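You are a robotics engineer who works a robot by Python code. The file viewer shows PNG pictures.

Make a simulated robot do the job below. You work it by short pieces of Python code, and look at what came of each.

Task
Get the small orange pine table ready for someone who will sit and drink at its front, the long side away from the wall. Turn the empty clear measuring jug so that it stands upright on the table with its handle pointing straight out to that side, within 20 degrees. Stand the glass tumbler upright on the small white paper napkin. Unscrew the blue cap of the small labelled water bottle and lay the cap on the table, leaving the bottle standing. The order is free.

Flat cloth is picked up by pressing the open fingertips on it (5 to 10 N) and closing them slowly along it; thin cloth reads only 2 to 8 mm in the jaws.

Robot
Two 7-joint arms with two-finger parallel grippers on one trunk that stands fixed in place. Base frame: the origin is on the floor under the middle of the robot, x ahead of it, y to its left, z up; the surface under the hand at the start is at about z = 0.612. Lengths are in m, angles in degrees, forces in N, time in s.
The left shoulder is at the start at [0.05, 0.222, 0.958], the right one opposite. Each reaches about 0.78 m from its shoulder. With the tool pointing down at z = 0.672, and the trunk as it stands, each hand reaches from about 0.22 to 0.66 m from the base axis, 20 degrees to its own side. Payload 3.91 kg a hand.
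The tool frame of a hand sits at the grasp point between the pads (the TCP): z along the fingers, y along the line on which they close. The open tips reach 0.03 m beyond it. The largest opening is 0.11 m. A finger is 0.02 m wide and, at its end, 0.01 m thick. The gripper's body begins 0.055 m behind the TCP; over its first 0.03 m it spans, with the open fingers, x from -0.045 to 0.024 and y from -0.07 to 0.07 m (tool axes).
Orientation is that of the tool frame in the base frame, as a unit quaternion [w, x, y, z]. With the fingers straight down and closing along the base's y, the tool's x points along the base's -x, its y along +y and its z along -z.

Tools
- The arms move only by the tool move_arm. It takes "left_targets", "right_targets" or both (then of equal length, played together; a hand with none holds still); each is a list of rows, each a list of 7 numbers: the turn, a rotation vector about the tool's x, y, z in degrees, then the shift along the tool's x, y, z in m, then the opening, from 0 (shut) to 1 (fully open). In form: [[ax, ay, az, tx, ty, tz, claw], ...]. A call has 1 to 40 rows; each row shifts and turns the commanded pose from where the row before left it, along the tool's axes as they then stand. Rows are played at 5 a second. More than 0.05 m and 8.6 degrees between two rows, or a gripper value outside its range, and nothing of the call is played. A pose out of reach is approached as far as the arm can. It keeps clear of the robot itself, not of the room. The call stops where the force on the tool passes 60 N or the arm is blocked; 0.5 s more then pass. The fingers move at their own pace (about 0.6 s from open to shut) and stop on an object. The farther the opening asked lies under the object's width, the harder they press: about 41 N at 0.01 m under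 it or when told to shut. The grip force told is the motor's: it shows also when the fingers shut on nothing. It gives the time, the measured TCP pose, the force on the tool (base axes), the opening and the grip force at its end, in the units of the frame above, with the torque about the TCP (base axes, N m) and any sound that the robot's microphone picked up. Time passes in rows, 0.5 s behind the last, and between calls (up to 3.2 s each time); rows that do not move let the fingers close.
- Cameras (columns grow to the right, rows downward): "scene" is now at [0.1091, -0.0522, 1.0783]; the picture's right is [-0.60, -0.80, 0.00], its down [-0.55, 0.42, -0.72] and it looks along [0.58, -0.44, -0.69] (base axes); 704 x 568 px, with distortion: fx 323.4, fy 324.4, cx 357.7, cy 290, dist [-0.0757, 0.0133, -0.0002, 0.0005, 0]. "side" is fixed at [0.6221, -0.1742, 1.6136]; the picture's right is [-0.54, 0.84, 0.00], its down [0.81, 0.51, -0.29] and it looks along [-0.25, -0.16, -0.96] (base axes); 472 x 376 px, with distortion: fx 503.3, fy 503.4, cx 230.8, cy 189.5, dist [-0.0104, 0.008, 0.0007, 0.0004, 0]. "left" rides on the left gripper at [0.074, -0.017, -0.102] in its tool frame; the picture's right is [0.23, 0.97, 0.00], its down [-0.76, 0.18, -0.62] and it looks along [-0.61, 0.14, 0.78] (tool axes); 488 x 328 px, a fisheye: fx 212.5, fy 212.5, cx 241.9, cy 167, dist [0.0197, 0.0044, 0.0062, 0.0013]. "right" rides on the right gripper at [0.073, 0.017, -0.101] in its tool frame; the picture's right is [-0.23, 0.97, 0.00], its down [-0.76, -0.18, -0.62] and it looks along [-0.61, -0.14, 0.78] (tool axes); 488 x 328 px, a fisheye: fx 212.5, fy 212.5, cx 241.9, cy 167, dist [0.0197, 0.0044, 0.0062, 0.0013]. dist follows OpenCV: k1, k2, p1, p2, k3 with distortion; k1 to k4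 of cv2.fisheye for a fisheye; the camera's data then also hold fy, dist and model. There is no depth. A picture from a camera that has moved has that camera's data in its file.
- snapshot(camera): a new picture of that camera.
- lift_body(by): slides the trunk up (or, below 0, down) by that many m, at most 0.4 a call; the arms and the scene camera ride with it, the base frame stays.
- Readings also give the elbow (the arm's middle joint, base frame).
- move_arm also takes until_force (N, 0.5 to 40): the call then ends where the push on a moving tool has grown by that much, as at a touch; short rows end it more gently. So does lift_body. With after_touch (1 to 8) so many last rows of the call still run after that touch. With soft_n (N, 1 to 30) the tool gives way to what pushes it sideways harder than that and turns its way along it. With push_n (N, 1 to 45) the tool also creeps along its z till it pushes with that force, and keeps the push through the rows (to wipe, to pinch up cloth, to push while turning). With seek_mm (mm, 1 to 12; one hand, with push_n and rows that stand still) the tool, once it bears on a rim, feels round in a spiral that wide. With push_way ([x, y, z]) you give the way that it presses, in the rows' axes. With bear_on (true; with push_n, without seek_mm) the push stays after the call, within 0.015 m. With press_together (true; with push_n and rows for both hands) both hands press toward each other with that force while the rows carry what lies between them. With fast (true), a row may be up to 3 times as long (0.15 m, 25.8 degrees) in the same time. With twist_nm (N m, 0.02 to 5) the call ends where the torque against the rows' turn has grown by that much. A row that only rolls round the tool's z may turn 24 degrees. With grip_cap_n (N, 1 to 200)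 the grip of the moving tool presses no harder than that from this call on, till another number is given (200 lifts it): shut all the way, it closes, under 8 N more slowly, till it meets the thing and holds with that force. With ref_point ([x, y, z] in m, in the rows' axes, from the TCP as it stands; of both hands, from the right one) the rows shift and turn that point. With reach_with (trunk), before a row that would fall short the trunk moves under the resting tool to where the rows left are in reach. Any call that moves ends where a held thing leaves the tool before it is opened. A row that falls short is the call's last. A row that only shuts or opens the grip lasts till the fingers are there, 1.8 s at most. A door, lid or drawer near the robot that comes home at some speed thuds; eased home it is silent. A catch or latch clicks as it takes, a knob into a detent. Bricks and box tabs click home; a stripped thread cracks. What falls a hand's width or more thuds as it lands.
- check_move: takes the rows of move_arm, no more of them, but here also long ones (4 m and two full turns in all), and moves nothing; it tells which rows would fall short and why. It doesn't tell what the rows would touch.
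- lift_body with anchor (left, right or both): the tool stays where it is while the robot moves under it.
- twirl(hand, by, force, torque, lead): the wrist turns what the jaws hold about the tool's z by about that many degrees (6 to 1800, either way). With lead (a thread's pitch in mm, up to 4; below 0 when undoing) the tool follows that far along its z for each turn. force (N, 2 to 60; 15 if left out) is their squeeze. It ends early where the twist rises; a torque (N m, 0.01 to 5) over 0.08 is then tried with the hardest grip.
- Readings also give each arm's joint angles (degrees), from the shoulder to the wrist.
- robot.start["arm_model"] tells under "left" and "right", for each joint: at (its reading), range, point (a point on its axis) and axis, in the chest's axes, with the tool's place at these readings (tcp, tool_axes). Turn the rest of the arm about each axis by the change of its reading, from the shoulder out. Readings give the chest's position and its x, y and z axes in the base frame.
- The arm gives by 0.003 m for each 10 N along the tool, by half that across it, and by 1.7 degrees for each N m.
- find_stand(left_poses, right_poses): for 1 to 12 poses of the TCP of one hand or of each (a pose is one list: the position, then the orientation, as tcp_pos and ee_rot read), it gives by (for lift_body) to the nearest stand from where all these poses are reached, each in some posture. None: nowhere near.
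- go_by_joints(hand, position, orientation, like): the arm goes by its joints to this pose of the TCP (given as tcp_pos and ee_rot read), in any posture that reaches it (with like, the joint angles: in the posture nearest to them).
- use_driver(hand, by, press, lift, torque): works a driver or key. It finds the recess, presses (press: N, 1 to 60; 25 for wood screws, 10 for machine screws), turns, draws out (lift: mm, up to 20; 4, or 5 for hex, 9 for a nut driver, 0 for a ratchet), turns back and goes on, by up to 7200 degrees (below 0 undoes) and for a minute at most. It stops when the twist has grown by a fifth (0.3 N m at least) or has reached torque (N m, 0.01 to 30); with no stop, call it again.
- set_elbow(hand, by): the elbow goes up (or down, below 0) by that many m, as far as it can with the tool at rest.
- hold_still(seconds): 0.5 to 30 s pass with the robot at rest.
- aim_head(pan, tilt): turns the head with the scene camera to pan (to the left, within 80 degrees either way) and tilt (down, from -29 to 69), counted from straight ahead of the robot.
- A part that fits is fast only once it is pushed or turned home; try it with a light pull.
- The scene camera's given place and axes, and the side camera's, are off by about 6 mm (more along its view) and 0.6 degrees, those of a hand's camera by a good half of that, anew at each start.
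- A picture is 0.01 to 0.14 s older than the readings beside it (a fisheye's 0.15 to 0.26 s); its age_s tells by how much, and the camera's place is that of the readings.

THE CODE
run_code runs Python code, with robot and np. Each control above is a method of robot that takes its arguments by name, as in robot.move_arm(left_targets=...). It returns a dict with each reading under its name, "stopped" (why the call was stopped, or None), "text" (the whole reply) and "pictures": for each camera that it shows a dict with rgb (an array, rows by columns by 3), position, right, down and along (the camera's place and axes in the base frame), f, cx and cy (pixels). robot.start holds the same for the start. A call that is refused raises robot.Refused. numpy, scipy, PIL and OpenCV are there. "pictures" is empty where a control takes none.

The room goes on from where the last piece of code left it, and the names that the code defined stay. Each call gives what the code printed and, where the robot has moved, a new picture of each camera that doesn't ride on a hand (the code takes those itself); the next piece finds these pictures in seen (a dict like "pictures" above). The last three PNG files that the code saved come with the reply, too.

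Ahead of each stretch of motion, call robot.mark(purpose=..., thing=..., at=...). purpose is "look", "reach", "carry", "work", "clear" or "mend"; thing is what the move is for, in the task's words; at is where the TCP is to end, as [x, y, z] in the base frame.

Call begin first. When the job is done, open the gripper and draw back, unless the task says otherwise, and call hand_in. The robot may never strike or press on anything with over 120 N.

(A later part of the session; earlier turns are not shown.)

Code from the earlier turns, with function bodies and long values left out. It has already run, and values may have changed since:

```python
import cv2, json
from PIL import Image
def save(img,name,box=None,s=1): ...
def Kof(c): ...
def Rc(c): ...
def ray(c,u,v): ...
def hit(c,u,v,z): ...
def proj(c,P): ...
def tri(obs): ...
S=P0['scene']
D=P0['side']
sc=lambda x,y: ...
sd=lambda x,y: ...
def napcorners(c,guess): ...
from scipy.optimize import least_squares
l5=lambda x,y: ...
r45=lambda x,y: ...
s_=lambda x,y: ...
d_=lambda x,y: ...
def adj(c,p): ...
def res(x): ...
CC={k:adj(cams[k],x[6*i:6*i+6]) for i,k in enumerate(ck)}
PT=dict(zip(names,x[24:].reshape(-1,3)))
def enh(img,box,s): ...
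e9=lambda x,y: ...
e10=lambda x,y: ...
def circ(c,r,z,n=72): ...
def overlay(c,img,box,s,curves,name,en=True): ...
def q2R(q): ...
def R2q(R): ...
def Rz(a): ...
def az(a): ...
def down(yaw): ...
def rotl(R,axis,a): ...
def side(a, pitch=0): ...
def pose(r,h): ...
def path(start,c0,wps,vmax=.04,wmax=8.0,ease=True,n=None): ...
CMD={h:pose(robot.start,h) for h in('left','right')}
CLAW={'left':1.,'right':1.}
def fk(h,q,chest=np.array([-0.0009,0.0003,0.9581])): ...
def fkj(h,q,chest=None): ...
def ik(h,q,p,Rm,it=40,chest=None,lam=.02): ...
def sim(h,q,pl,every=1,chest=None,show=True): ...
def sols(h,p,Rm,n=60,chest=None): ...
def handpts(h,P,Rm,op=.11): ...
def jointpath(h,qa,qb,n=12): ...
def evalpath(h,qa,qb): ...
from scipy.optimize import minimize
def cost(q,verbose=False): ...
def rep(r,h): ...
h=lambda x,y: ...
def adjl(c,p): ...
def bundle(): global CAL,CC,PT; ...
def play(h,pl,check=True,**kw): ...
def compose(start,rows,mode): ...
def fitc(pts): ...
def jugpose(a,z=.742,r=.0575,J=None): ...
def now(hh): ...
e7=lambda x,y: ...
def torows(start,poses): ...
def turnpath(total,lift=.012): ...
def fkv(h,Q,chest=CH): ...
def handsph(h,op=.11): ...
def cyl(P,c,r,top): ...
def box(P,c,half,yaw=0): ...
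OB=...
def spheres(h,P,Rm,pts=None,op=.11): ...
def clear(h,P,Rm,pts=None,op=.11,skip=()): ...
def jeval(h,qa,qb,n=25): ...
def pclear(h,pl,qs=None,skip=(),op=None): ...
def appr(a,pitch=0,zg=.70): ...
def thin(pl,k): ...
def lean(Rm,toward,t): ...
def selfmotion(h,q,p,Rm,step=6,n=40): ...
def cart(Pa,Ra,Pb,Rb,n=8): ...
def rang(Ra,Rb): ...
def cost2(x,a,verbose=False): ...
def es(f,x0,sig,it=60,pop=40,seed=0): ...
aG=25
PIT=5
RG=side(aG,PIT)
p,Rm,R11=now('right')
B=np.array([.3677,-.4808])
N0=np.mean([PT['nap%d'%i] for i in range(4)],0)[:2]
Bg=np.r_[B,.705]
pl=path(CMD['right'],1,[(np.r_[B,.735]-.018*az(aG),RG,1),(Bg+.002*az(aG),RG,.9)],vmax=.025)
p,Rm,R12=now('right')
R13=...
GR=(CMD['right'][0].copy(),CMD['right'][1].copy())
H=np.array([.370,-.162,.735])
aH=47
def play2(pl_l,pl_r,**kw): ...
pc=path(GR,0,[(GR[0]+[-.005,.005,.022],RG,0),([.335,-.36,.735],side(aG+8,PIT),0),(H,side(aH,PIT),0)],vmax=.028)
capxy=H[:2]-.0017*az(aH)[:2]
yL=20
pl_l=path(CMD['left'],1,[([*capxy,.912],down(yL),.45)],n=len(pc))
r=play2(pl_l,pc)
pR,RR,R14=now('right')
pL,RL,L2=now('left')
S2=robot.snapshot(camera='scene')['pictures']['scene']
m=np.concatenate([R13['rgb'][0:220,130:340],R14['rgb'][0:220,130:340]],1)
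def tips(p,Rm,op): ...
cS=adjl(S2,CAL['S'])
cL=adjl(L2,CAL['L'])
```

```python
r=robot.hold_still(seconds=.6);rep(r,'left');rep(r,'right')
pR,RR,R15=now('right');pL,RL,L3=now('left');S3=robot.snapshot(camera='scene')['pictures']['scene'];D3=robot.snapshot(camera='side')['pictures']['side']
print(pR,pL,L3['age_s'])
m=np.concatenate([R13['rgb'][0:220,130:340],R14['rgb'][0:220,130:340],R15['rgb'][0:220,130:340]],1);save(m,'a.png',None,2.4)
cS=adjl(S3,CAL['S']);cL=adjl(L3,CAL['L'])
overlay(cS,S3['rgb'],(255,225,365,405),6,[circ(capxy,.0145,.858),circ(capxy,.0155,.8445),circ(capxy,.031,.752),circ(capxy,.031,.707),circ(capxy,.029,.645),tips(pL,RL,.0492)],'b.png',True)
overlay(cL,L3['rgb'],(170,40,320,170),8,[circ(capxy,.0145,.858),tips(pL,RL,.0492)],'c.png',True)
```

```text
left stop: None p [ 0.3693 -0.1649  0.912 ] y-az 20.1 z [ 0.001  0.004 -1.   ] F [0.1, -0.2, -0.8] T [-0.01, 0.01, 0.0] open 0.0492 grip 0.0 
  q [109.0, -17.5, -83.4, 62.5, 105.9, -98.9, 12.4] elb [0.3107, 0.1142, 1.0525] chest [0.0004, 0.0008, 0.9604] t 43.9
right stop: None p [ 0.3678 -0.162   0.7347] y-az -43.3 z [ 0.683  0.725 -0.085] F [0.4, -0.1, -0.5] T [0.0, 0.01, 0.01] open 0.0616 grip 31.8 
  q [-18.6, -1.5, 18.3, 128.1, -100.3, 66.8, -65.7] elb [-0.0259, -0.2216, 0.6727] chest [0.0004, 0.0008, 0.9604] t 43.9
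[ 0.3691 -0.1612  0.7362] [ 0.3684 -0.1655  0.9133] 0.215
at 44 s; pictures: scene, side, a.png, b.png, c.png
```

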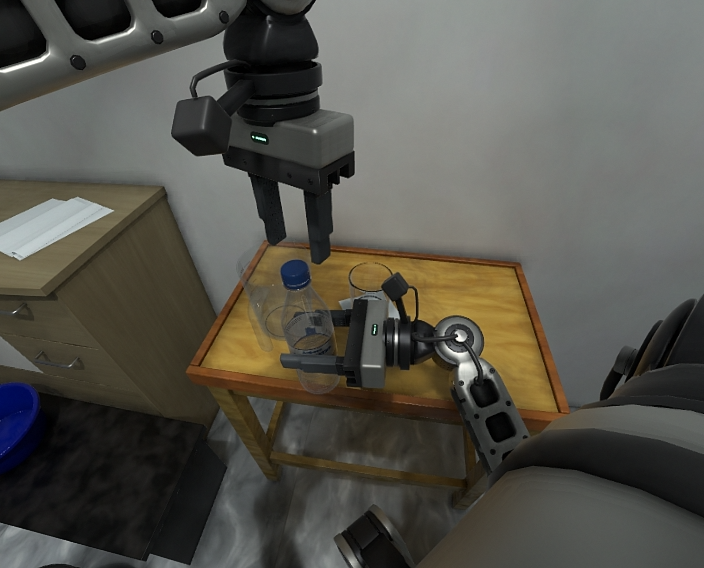

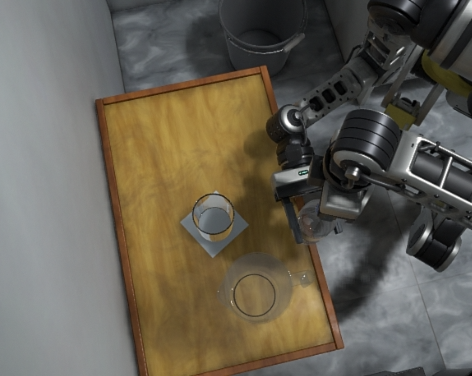

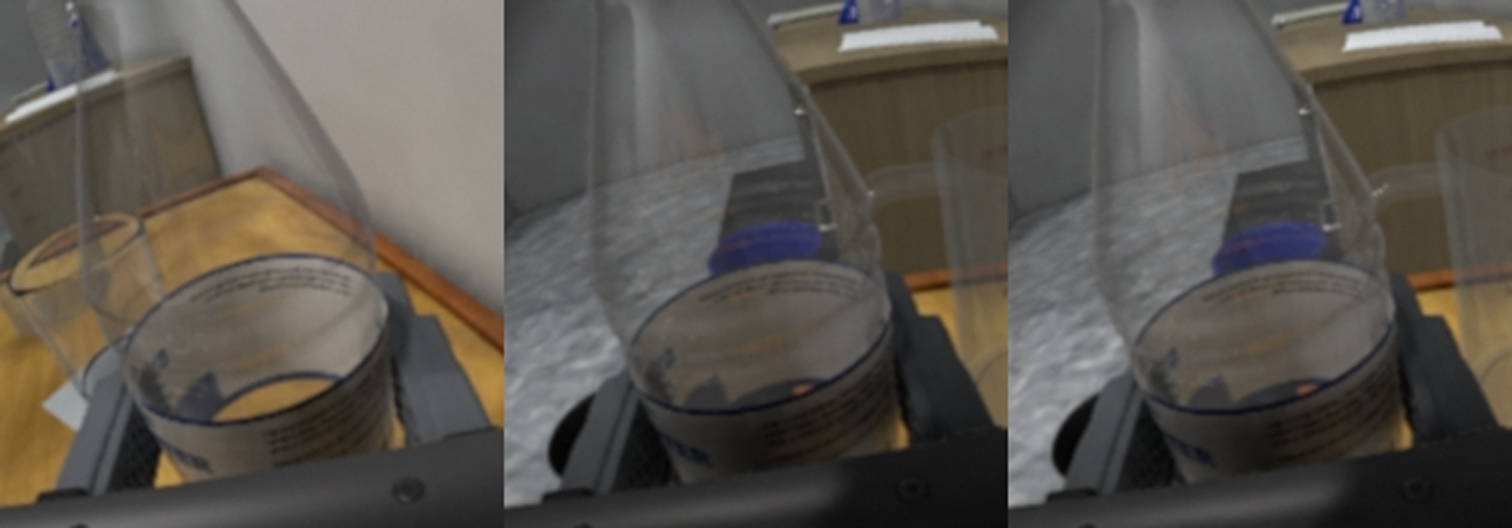

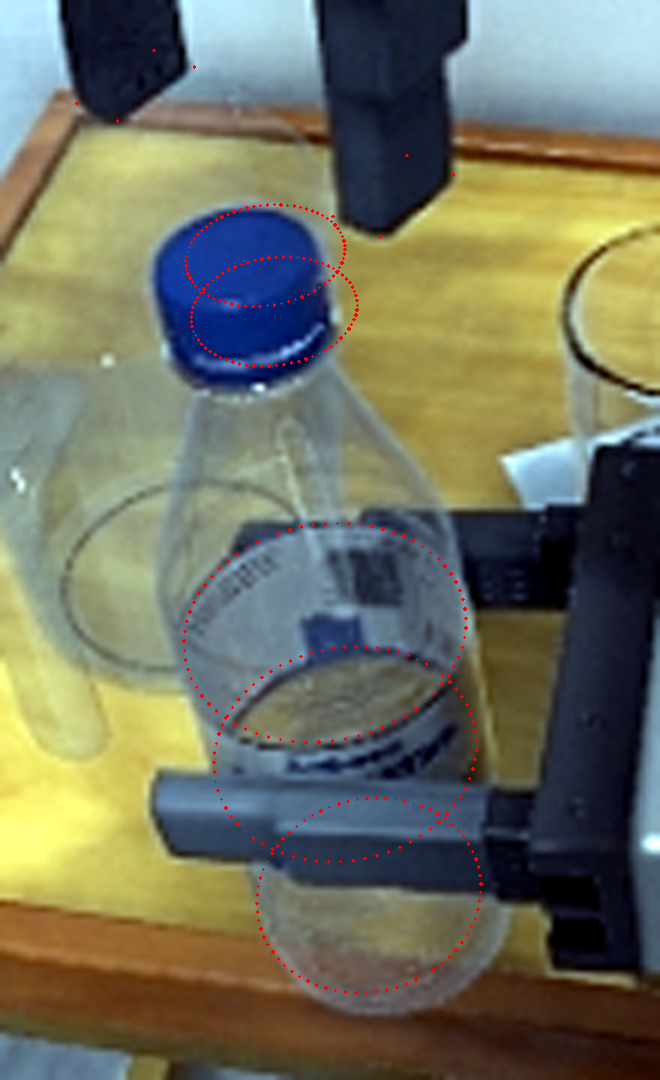

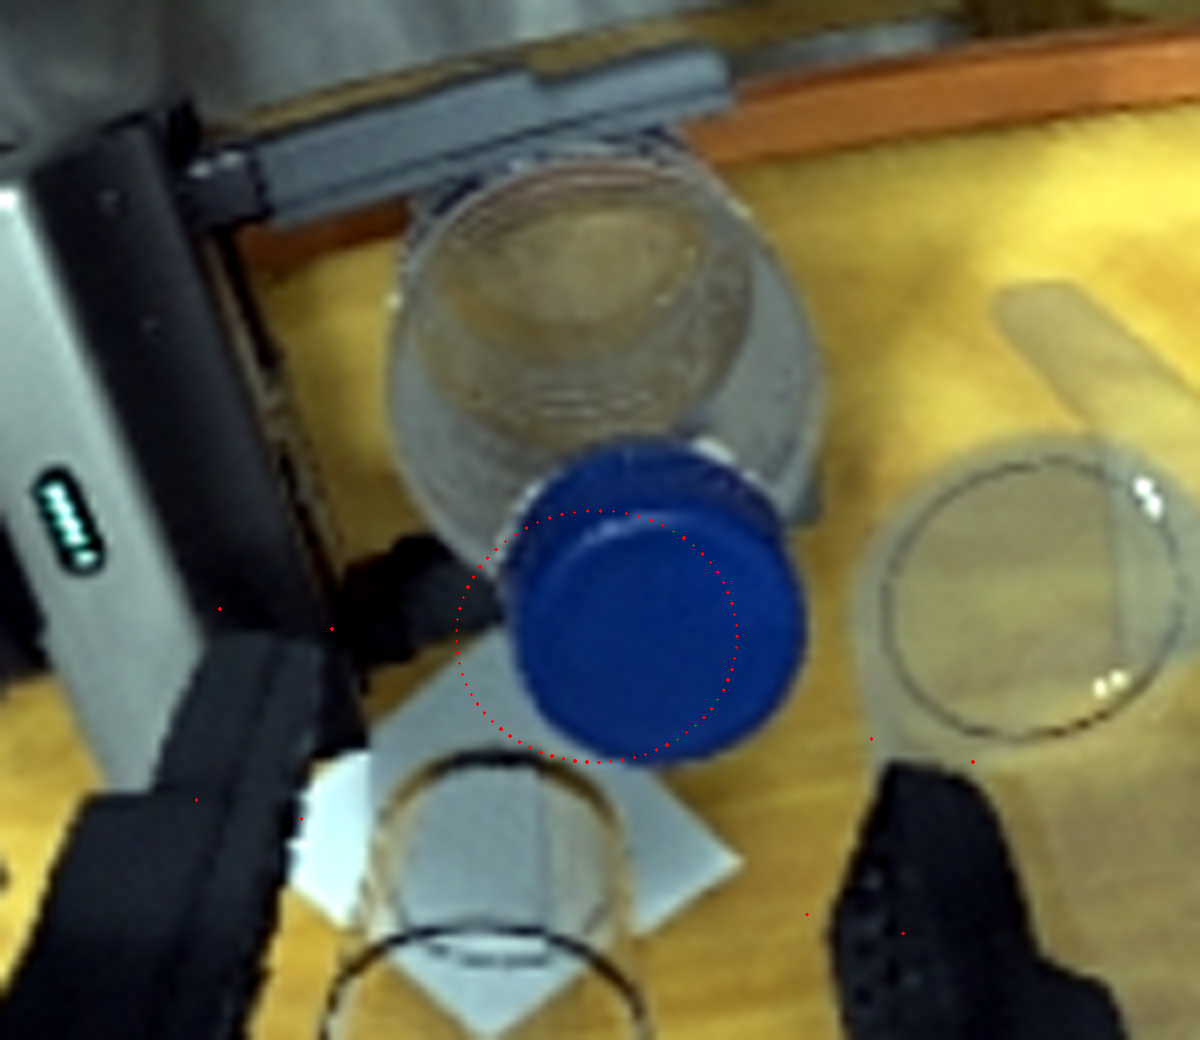

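```python
from scipy.ndimage import map_coordinates, gaussian_filter
def ring3(C,ax,r,n=120,t0=0,t1=360):
    ax=ax/np.linalg.norm(ax);u=np.cross([0,1,0],ax);u/=np.linalg.norm(u);v=np.cross(ax,u);t=np.radians(np.linspace(t0,t1,n,endpoint=False))
    return C+r*(np.outer(np.cos(t),u)+np.outer(np.sin(t),v))
def ringfit(pic,C0,tilt0):
    c=adjl(pic,CAL['R']);g=pic['rgb'].astype(float);f=(g[...,2]-g[...,0])-0.8*(g.mean(2)-gaussian_filter(g.mean(2),3))
    x=np.r_[C0*1000,tilt0]
    for sg in(2.5,1.5,.8):
        F=gaussian_filter(f,sg)-gaussian_filter(f,sg*3)
        def cst(x):
            uv=proj(c,ring3(x[:3]/1000,np.r_[np.radians(x[3:5]),1],.031));return -map_coordinates(F,[uv[:,1],uv[:,0]],order=1).mean()
        x=minimize(cst,x,method='Nelder-Mead',options=dict(initial_simplex=np.r_[[x],x+np.eye(5)*1.5],maxfev=1500)).x
    return x,c
x13,c13=ringfit(R13,np.r_[B,.722],[0,0]);x15,c15=ringfit(R15,np.r_[.3675,-.162,.752],[2,2]);print(x13,x15)
ims=[np.array(overlay(c_,p_['rgb'],(160,90,310,210),4,[ring3(x_[:3]/1000,np.r_[np.radians(x_[3:5]),1],.031,40)],None,False)) for c_,p_,x_ in((c13,R13,x13),(c15,R15,x15))]
Image.fromarray(np.concatenate(ims,1)).save('a.png')
# blue silhouette fit of the cap in scene and left pictures
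def blue(pic,box):
    g=pic['rgb'][box[1]:box[3],box[0]:box[2]].astype(float);g=cv2.resize(g,None,fx=6,fy=6,interpolation=cv2.INTER_CUBIC)
    m=((g[...,2]-g[...,0])>0.33*g[...,2]+6).astype(np.uint8);n,lab,st_,_=cv2.connectedComponentsWithStats(m);k=1+np.argmax(st_[1:,4])
    m=cv2.morphologyEx((lab==k).astype(np.uint8),cv2.MORPH_CLOSE,np.ones((15,15),np.uint8))
    hull=cv2.convexHull(cv2.findNonZero(m))[:,0].astype(float);return (hull+.5)/6-.5+box[:2]
DIRS=np.array([[np.cos(a),np.sin(a)] for a in np.linspace(0,2*np.pi,24,endpoint=False)])
def capmodel(T,ax):
    ax=ax/np.linalg.norm(ax);return np.r_[ring3(T,ax,.0138,60),ring3(T-.002*ax,ax,.0153,60),ring3(T-.0178*ax,ax,.0153,60)]
def capfit(views,T0,ax):
    def rs(x):
        return np.concatenate([(proj(c,capmodel(x[:3],ax))@DIRS.T).max(0)+x[3+i]-(hl@DIRS.T).max(0) for i,(c,hl) in enumerate(views)])
    s=least_squares(rs,np.r_[T0,np.zeros(len(views))],loss='soft_l1',f_scale=.5,x_scale=np.r_[[.001]*3,[1]*len(views)]);return s.x,np.std(s.fun)
print('before',capfit([(CC['S'],blue(S,(455,192,500,232))),(CC['R11'],blue(R11,(185,55,275,135))),(CC['D'],blue(D,(148,98,180,130)))],np.r_[B,.828],np.array([0,0,1.])))
ax=np.r_[np.radians(x15[3:5]-x13[3:5]@Rz(22)[:2,:2].T),1]
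print('axis',np.degrees(ax[:2]))
print('now',capfit([(cS,blue(S3,(270,250,320,300))),(cL,blue(L3,(220,85,285,145)))],np.r_[capxy,.858],ax))
```

```text
[ 361.5196 -483.3886  727.0074    0.6078    0.0553] [ 365.1291 -166.6606  758.9599    2.4634    2.2734]
before (array([ 0.3666, -0.4804,  0.8292, -1.0448, -0.4461, -1.2732]), np.float64(0.5718712582902199))
axis [1.9206 1.9944]
now (array([ 0.3751, -0.1604,  0.8551, -0.1883,  0.4828]), np.float64(0.5130093217375605))
at 44 s; pictures: a.png
```

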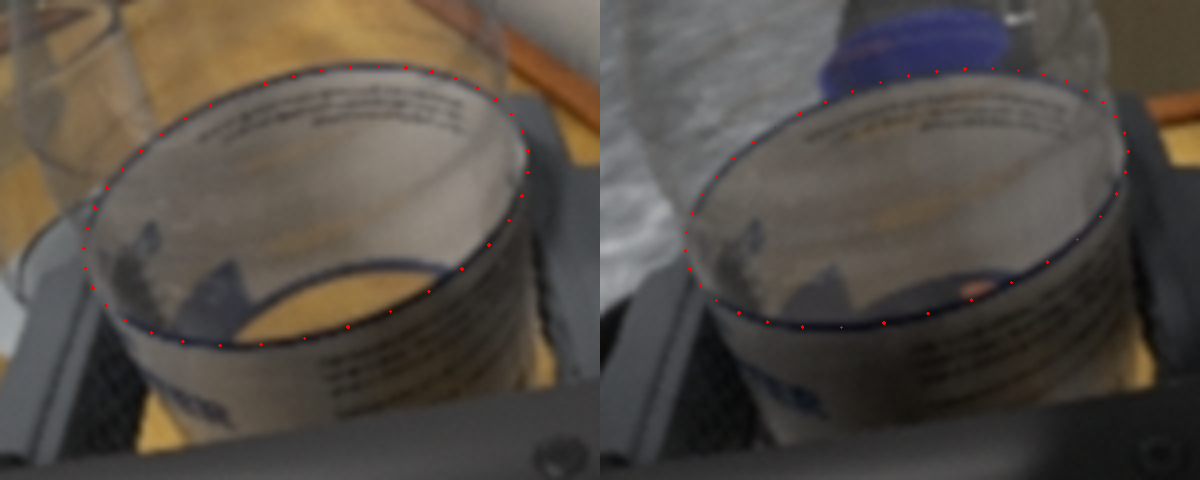

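```python
PIT2=PIT-2.8
pl0,Rl0=CMD['left'];pr0,Rr0=CMD['right']
tgt=pl0+[-.0018,.0032,-.0353]
pl_l=[(pl0+(tgt-pl0)*[a,a,b],Rl0,c_) for a,b,c_ in((.4,.12,.45),(.8,.38,.44),(1,.68,.42),(1,.9,.40),(1,1,.40),(1,1,.40))]
pl_r=[(pr0,side(aH,PIT-2.8*s),0.) for s in(.4,.8,1,1,1,1)]
robot.mark(purpose='reach',thing='blue cap',at=[float(v) for v in tgt])
r=play2(pl_l,pl_r)
pR,RR,R16=now('right');pL,RL,L4=now('left');S4=robot.snapshot(camera='scene')['pictures']['scene'];print(pL,pR)
cS=adjl(S4,CAL['S']);cL=adjl(L4,CAL['L'])
Tc=pL+RL[:,2]*.0182
overlay(cS,S4['rgb'],(255,230,345,310),12,[capmodel(Tc,np.array([0,0,1.]))[::2],tips(pL,RL,r['left_opening'])],'b.png',True)
overlay(cL,L4['rgb'],(180,90,310,190),9,[capmodel(Tc,np.array([0,0,1.]))[::2],tips(pL,RL,r['left_opening'])],'c.png',True)
x16,_=ringfit(R16,x15[:3]/1000,[0,0]);print(x16)
```

```text
left stop: None p [ 0.3661 -0.1597  0.876 ] y-az 20.3 z [ 0.001  0.002 -1.   ] F [-0.5, -0.4, 0.5] T [0.0, 0.02, 0.0] open 0.044 grip 0.0 
  q [105.0, -15.7, -85.8, 67.9, 103.3, -95.6, 14.9] elb [0.3204, 0.1209, 1.0325] chest [0.0004, 0.0008, 0.9604] t 45.6
right stop: None p [ 0.3694 -0.162   0.7353] y-az -43.2 z [ 0.684  0.729 -0.043] F [0.4, 0.6, -0.7] T [0.01, -0.01, 0.02] open 0.0616 grip 31.9 
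  q [-18.5, -2.3, 18.7, 126.6, -97.1, 66.3, -68.9] elb [-0.0279, -0.2148, 0.671] chest [0.0004, 0.0008, 0.9604] t 45.6
[ 0.3679 -0.1601  0.8767] [ 0.3705 -0.1628  0.7364]
[ 365.685  -169.2503  759.1048    0.5683    0.5709]
at 46 s; pictures: scene, side, b.png, c.png
```

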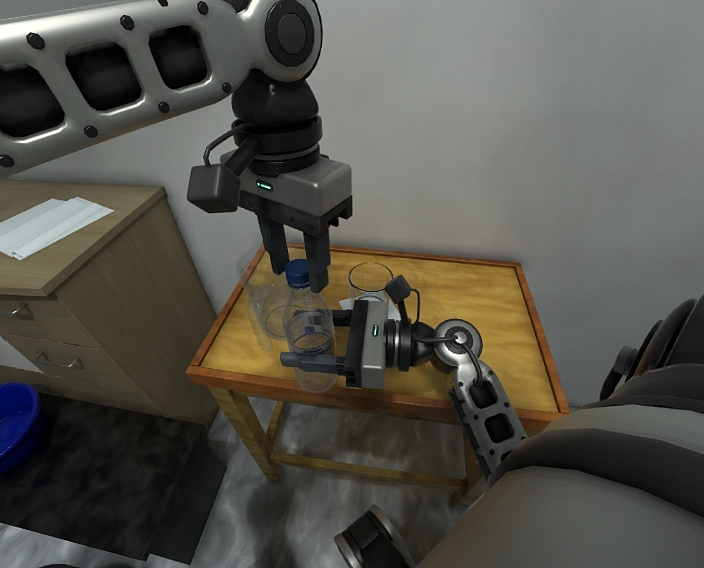

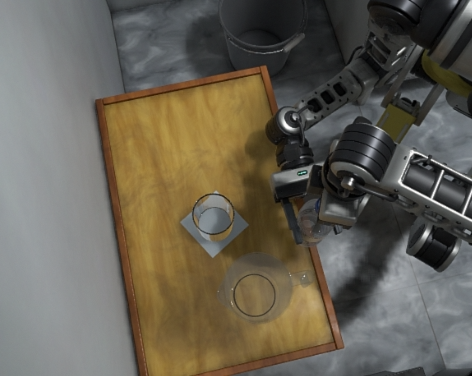

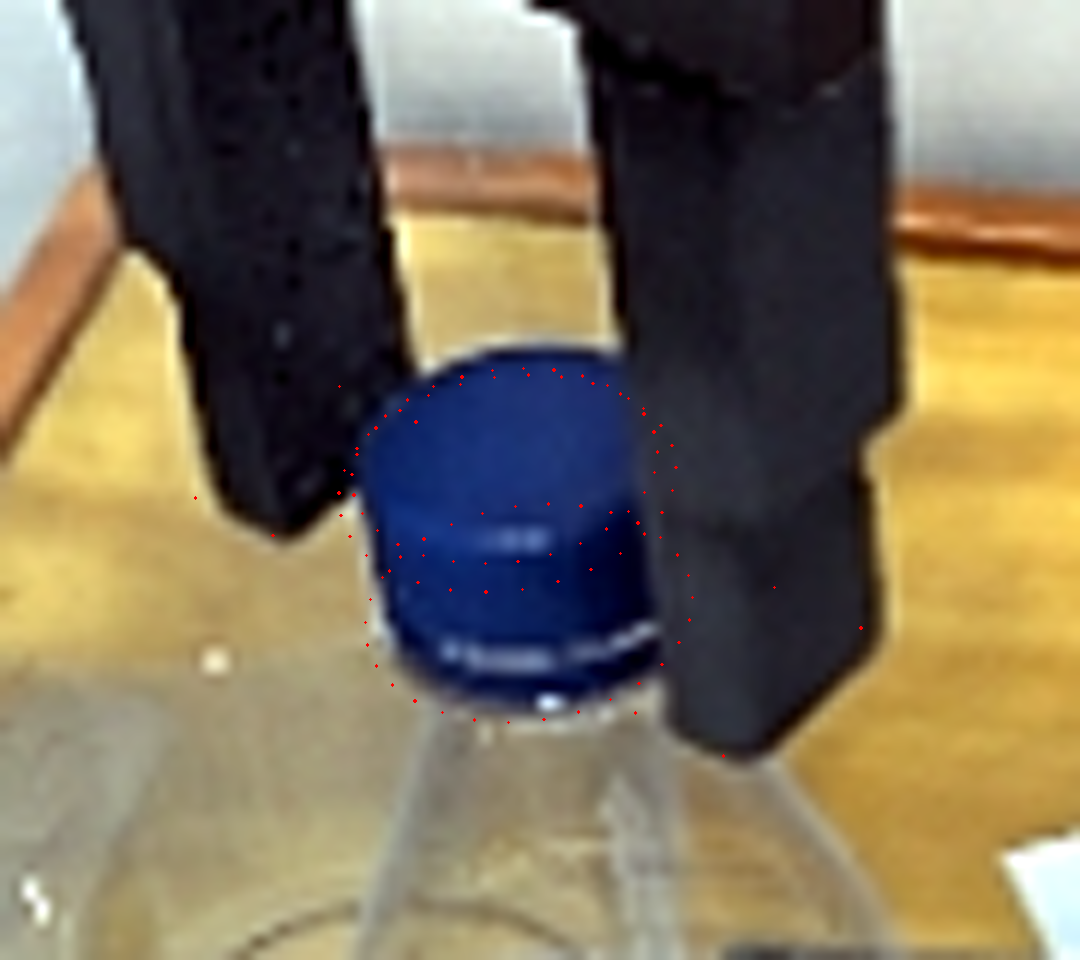

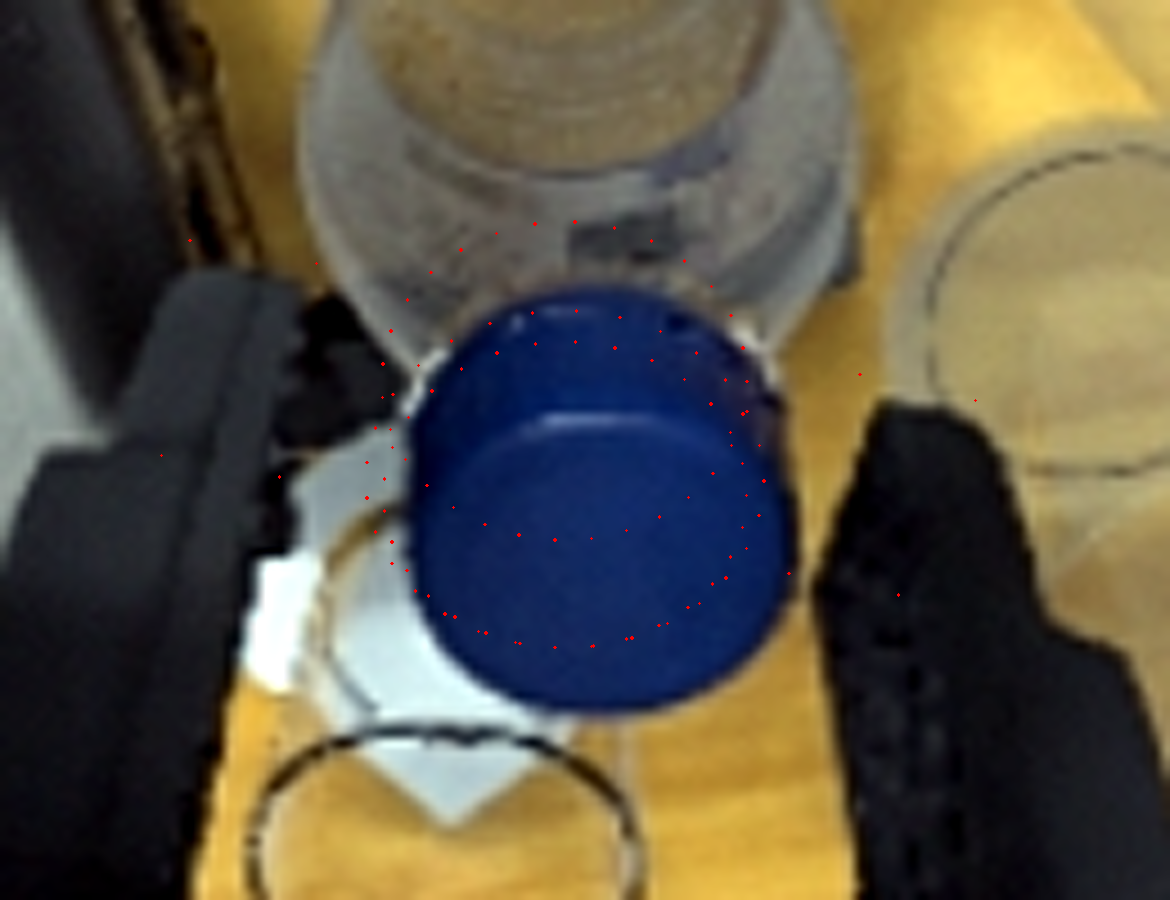

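```python
pl0,Rl0=CMD['left'];t2=pl0+Rl0@np.array([-.0016,.0019,-.0012])
r=play('left',[(t2,Rl0,.36),(t2,Rl0,.33),(t2,Rl0,.235),(t2,Rl0,.235),(t2,Rl0,.235)],check=False);rep(r,'right');print(r['text'][-500:])
pR,RR,R17=now('right');pL,RL,L5=now('left');S5=robot.snapshot(camera='scene')['pictures']['scene'];print(pL,pR)
cS=adjl(S5,CAL['S']);cL=adjl(L5,CAL['L'])
Tc=pL+RL[:,2]*.0182
overlay(cS,S5['rgb'],(255,230,345,310),12,[capmodel(Tc,np.array([0,0,1.]))[::2],tips(pL,RL,r['left_opening'])],'b.png',True)
overlay(cL,L5['rgb'],(180,90,310,190),9,[capmodel(Tc,np.array([0,0,1.]))[::2],tips(pL,RL,r['left_opening'])],'c.png',True)
x17,_=ringfit(R17,x15[:3]/1000,[0,0]);print(x17)
```

```text
left stop: None p [ 0.3697 -0.1614  0.8775] y-az 20.0 z [ 0.004  0.002 -1.   ] F [1.1, -0.4, 0.4] T [0.04, -0.05, -0.03] open 0.0306 grip 19.7 
  q [105.2, -16.3, -85.6, 66.5, 103.3, -95.9, 14.1] elb [0.3173, 0.1194, 1.0352] chest [0.0004, 0.0008, 0.9604] t 47.0
right stop: None p [ 0.3692 -0.1621  0.7352] y-az -43.1 z [ 0.682  0.73  -0.042] F [-2.1, -0.3, -1.1] T [0.02, -0.08, -0.01] open 0.0616 grip 30.8 
  q [-18.6, -2.4, 18.8, 126.5, -96.9, 66.3, -69.1] elb [-0.0279, -0.2148, 0.671] chest [0.0004, 0.0008, 0.9604] t 47.0
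orce: [-2.1, -0.3, -1.1]
right_mean force: [-0.98, -0.05, -0.96]
right_ft_torque: [0.02, -0.08, -0.01]
right_opening: 0.0616
right_finger_force: 30.8
right_joint angles: [-18.6, -2.4, 18.8, 126.5, -96.9, 66.3, -69.1]
right_elbow: [-0.0279, -0.2148, 0.671]
left joints allow a turn about the tool's z of: [180.0, -160.0]
trunk travel left (down, up): [-0.202, 0.281]
chest position: [0.0004, 0.0008, 0.9604]
chest axes: [[1.0, 0.0, 0.0], [0.0, 1.0, 0.0], [0.0, 0.0, 1.0]]
head pan, tilt: [-37.1, 43.7]
[ 0.369  -0.1621  0.879 ] [ 0.3703 -0.1629  0.7364]
[ 365.1439 -169.5316  759.0945    0.1557    0.4147]
at 47 s; pictures: scene, side, b.png, c.png
```

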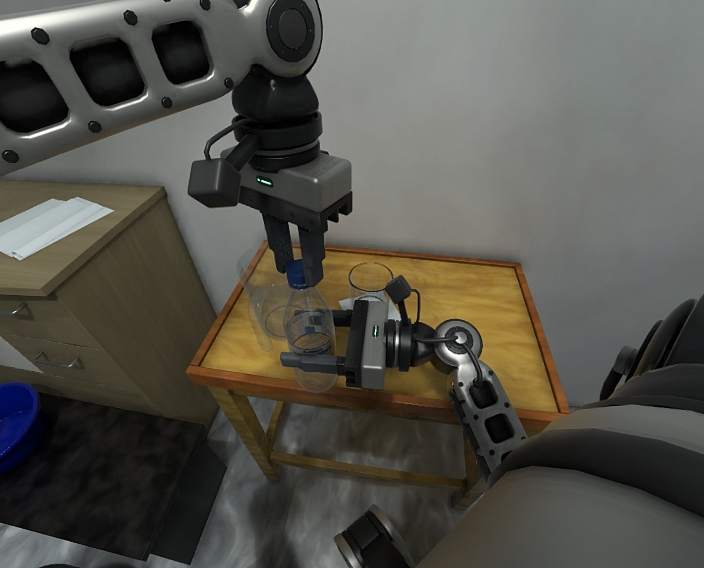

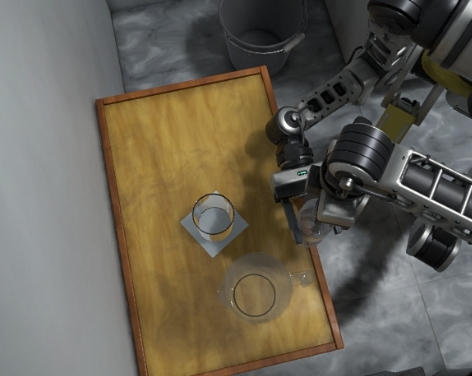

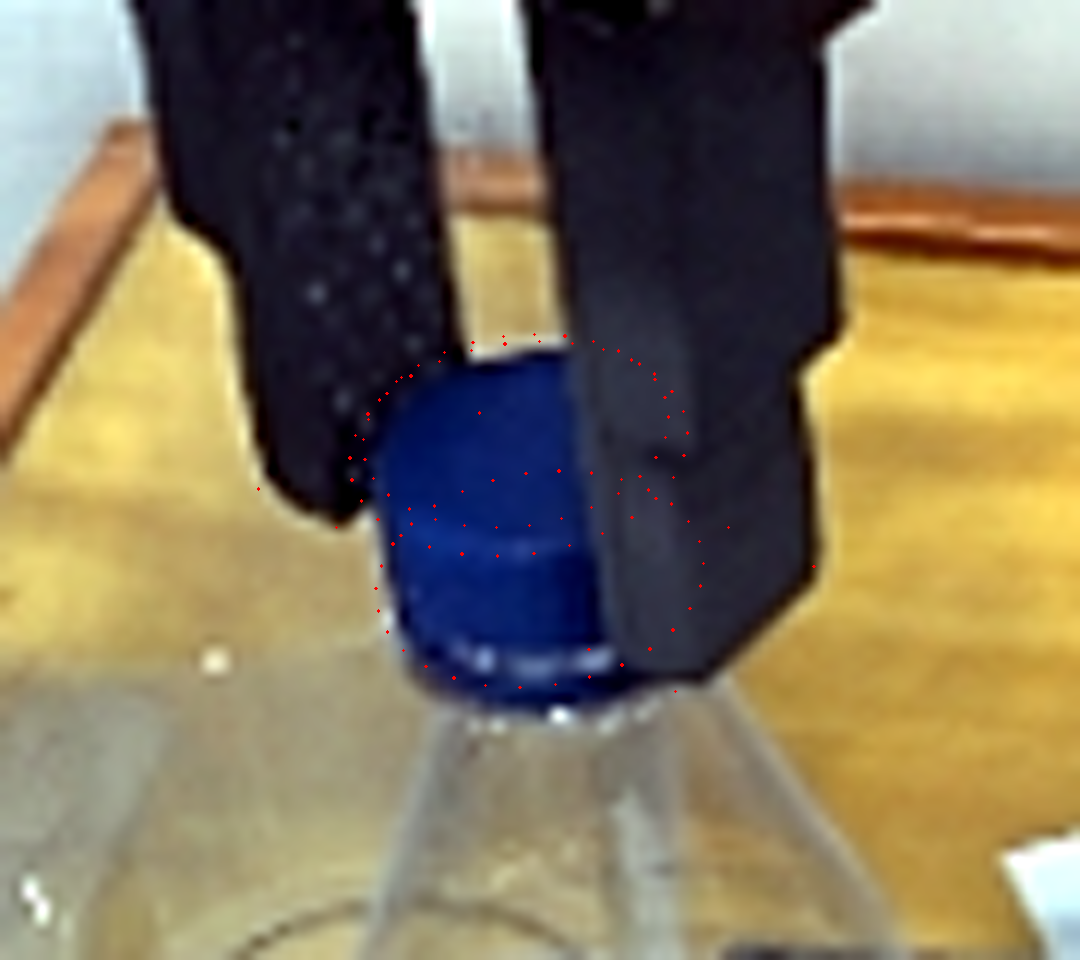

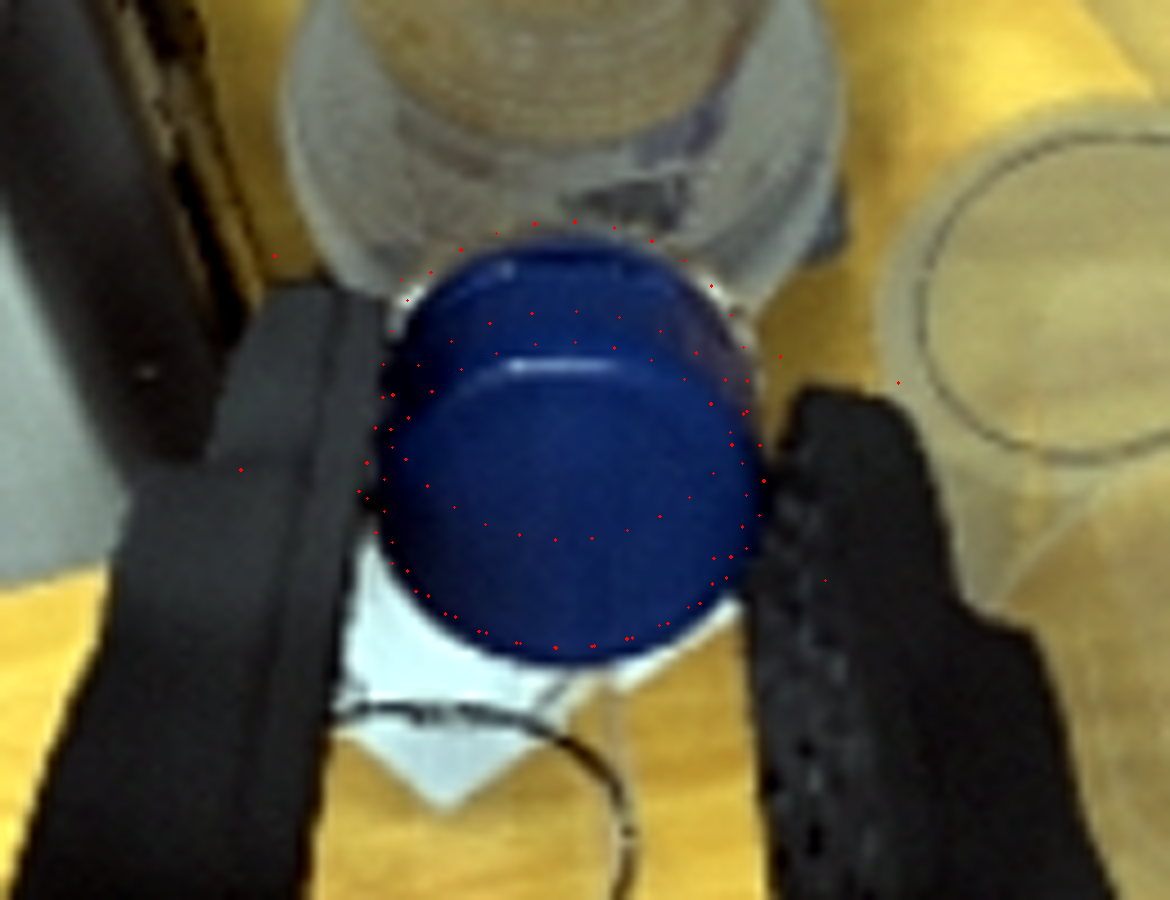

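```python
robot.mark(purpose='work',thing='blue cap',at=[float(t2[0]),float(t2[1]),float(t2[2]+.005)])
r=robot.twirl(hand='left',by=-720,force=30,torque=1.5,lead=-3.0)
print(r['text'])
pR,RR,R18=now('right');pL,RL,L6=now('left');S6=robot.snapshot(camera='scene')['pictures']['scene'];print(pL,pR)
m=np.concatenate([R17['rgb'][0:220,130:340],R18['rgb'][0:220,130:340]],1);save(m,'a.png',None,3)
Image.fromarray(enh(S6['rgb'],(255,220,345,310),11)).save('b.png')
save(L6['rgb'],'c.png',(150,60,340,210),6)
```

```text
time_s: 67.6
left_tcp_pos: [0.3693, -0.1634, 0.8855]
left_ee_rot: [-0.004, -0.574, 0.819, 0.006]
left_contact_force: [0.9, -0.9, 0.3]
left_ft_torque: [0.02, 0.04, 0.01]
left_opening: 0.0305
left_finger_force: 24.8
left_joint angles: [101.4, -17.3, -79.8, 65.0, 97.8, -101.0, 154.1]
left_elbow: [0.3222, 0.1144, 1.0208]
right_tcp_pos: [0.3694, -0.1617, 0.7357]
right_ee_rot: [-0.272, 0.661, 0.287, 0.638]
right_contact_force: [-0.8, 0.0, -0.2]
right_ft_torque: [0.02, 0.01, -0.01]
right_opening: 0.0614
right_finger_force: 31.1
right_joint angles: [-18.7, -2.5, 18.7, 126.2, -96.8, 66.2, -69.9]
right_elbow: [-0.0297, -0.216, 0.6732]
trunk travel left (down, up): [-0.202, 0.281]
chest position: [0.0005, -0.0008, 0.9615]
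chest axes: [[1.0, 0.0, -0.0001], [0.0, 1.0, 0.0], [0.0001, 0.0, 1.0]]
head pan, tilt: [-37.1, 43.7]
fingers rolled: -320.0
strokes: 3
stopped: it has come off its thread and is still held
[ 0.3695 -0.1608  0.8857] [ 0.3696 -0.1609  0.7372]
at 68 s; pictures: scene, side, a.png, b.png, c.png
```

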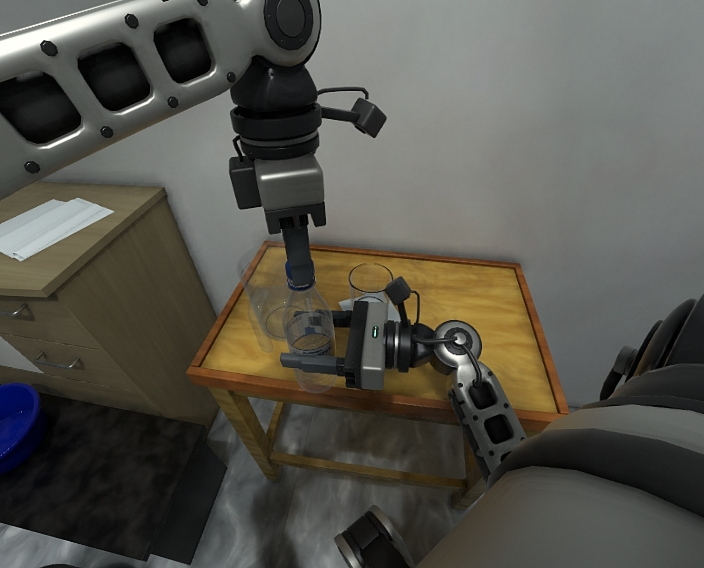

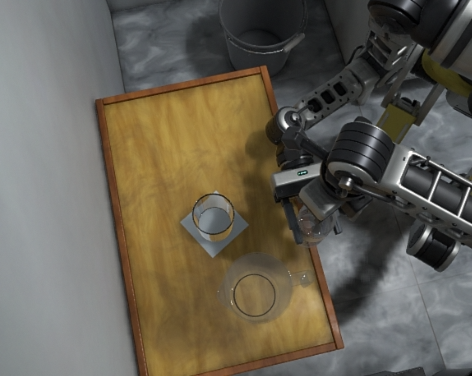

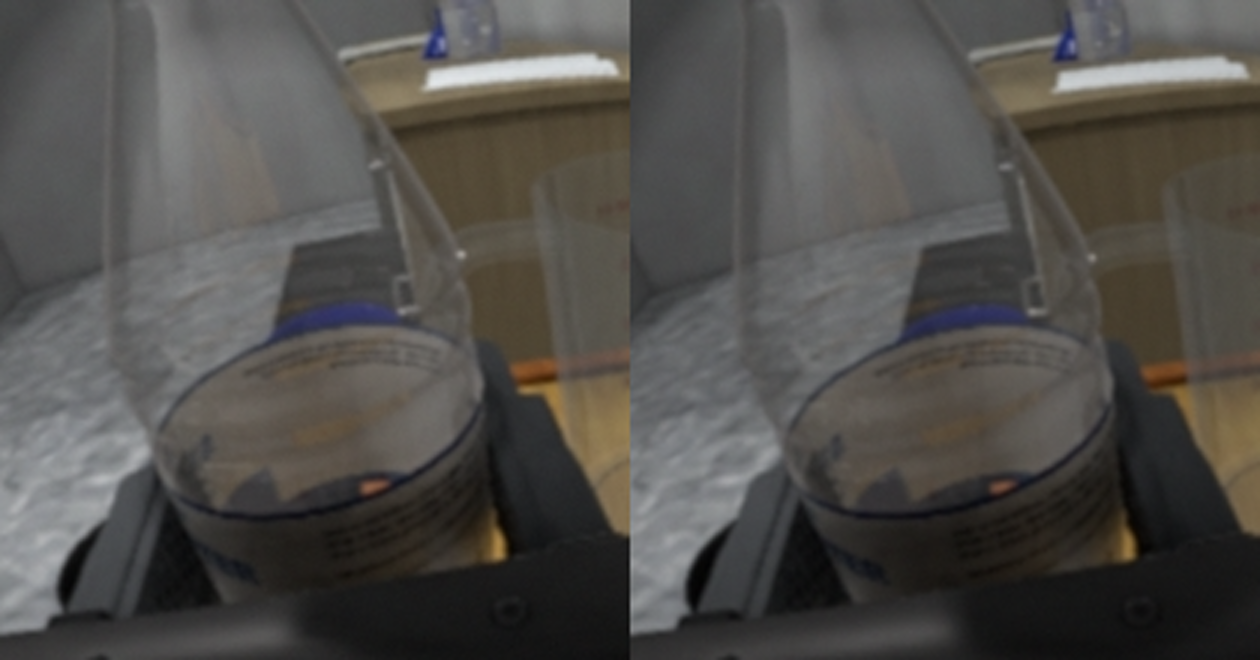

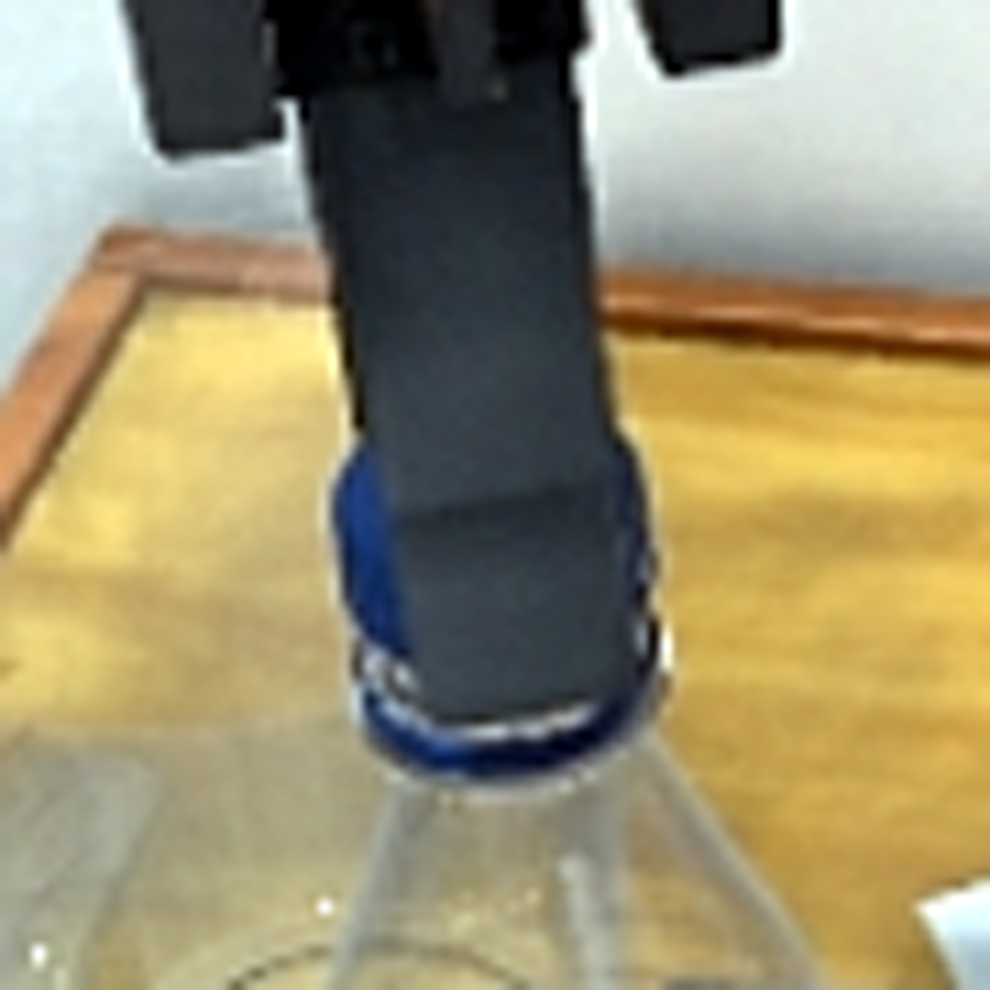

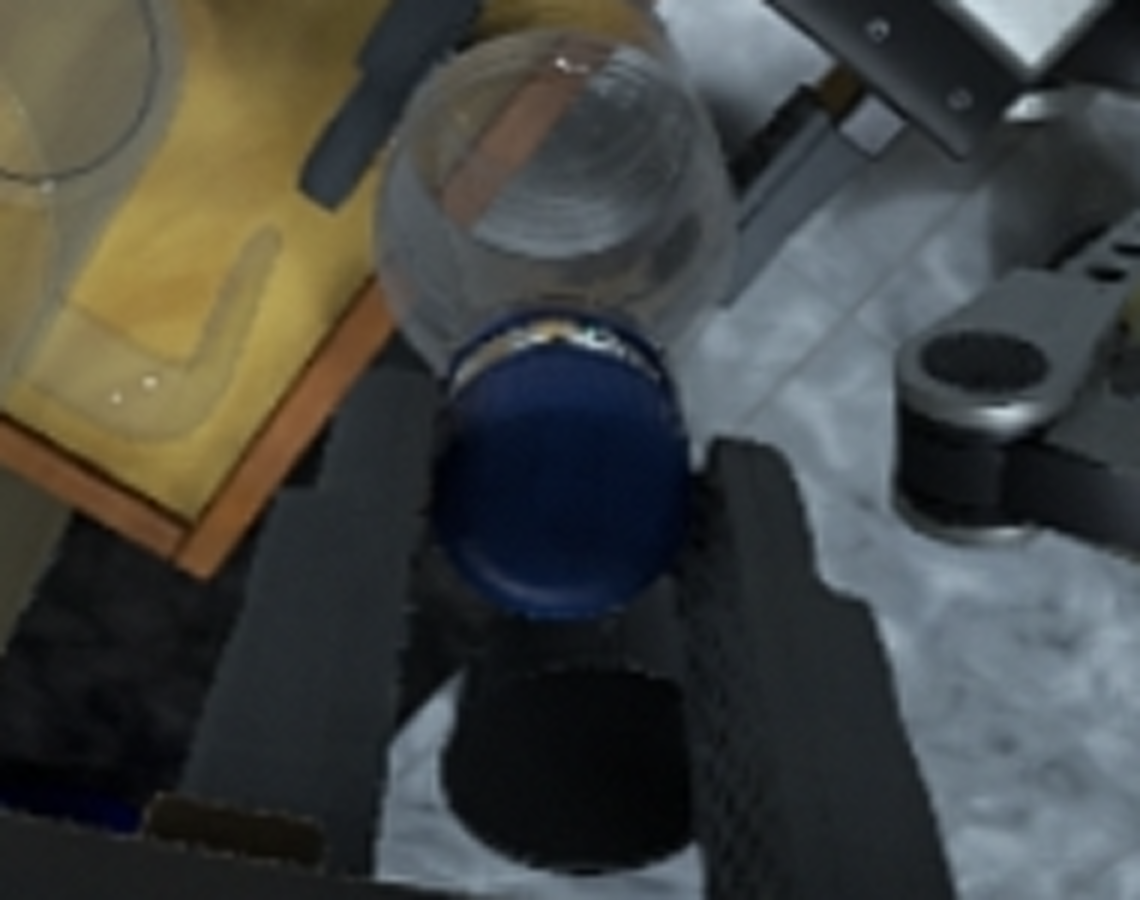

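```python
x18,_=ringfit(R18,x15[:3]/1000,[0,0]);print(x17,x18)
pl0,Rl0=pose(r,'left');CMD['left']=((pl0+pL)/2,Rl0);pl0=CMD['left'][0]
GL=.22
LAY=np.array([.379,-.205])
robot.mark(purpose='carry',thing='blue cap',at=[float(LAY[0]),float(LAY[1]),.645])
r=play('left',[(pl0+[0,0,d],Rl0,GL) for d in(.004,.010,.018,.026)],until_force=6)
S7=robot.snapshot(camera='scene')['pictures']['scene'];Image.fromarray(enh(S7['rgb'],(255,210,345,310),10)).save('a.png')
OB['tumbler']=lambda P:cyl(P,N0,.041,.704)
OB['jug']=lambda P:np.minimum(cyl(P,[.522,-.185],.061,.757),np.minimum(cyl(P,np.array([.522,-.185])+.088*az(134)[:2],.014,.757),cyl(P,np.array([.522,-.185])+.068*az(134)[:2],.014,.757)))
for lay,t,yw in((LAY,0,95),(LAY,3,95),(LAY,5,95),(LAY,7,95),([.386,-.198],3,95),([.386,-.198],0,95)):
    Rm=lean(down(yw),-73,t);pp=np.r_[lay,.610]-.033*Rm[:,2]
    pl=path(CMD['left'],GL,[(pp+[0,0,.12],Rm,GL),(pp,Rm,GL)])
    print(lay,t,pclear('left',pl,skip=('lefthand','table','bottle','wall','cab'),op=.032),robot.check_move(left_targets=torows(CMD['left'],pl))['text'][:150])
```

```text
[ 365.1439 -169.5316  759.0945    0.1557    0.4147] [ 364.6425 -167.1629  759.7649   -0.1109    0.5372]
left stop: None p [ 0.3685 -0.1629  0.9116] y-az 160.0 z [-0.013  0.005 -1.   ] F [-0.5, -0.4, 0.3] T [-0.03, 0.0, 0.03] open 0.0305 grip 24.7 
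  q [108.6, -17.5, -82.8, 62.0, 105.9, -99.8, 152.0] elb [0.3125, 0.1169, 1.0505] chest [-0.0002, 0.0002, 0.9603] t 69.1
[ 0.379 -0.205] 0 {'tumbler': 0.025, 'jug': 0.032, 'torso': 0.184} left hand would fall short: row 6, 7, 9, 13 (row 6: joint 2 at its end (1 is at the shoulder); short by 0.016 m and 6.0 degrees; no clear posture reac
[ 0.379 -0.205] 3 {'tumbler': 0.031, 'jug': 0.032, 'torso': 0.179} left hand would fall short: row 12, 13 (row 12: joint 2 at its end (1 is at the shoulder); short by 0.005 m and 0.0 degrees; the last pose is in reach
[ 0.379 -0.205] 5 {'tumbler': 0.035, 'jug': 0.032, 'torso': 0.176} every row is in reach
[ 0.379 -0.205] 7 {'tumbler': 0.039, 'jug': 0.032, 'torso': 0.173} every row is in reach
[0.386, -0.198] 3 {'tumbler': 0.035, 'jug': 0.023, 'torso': 0.184} every row is in reach
[0.386, -0.198] 0 {'tumbler': 0.029, 'jug': 0.023, 'torso': 0.188} left hand would fall short: row 7, 9, 12 (row 7: joint 2 at its end (1 is at the shoulder); short by 0.007 m and 3.0 degrees; no clear posture reaches
at 69 s; pictures: scene, side, a.png
```

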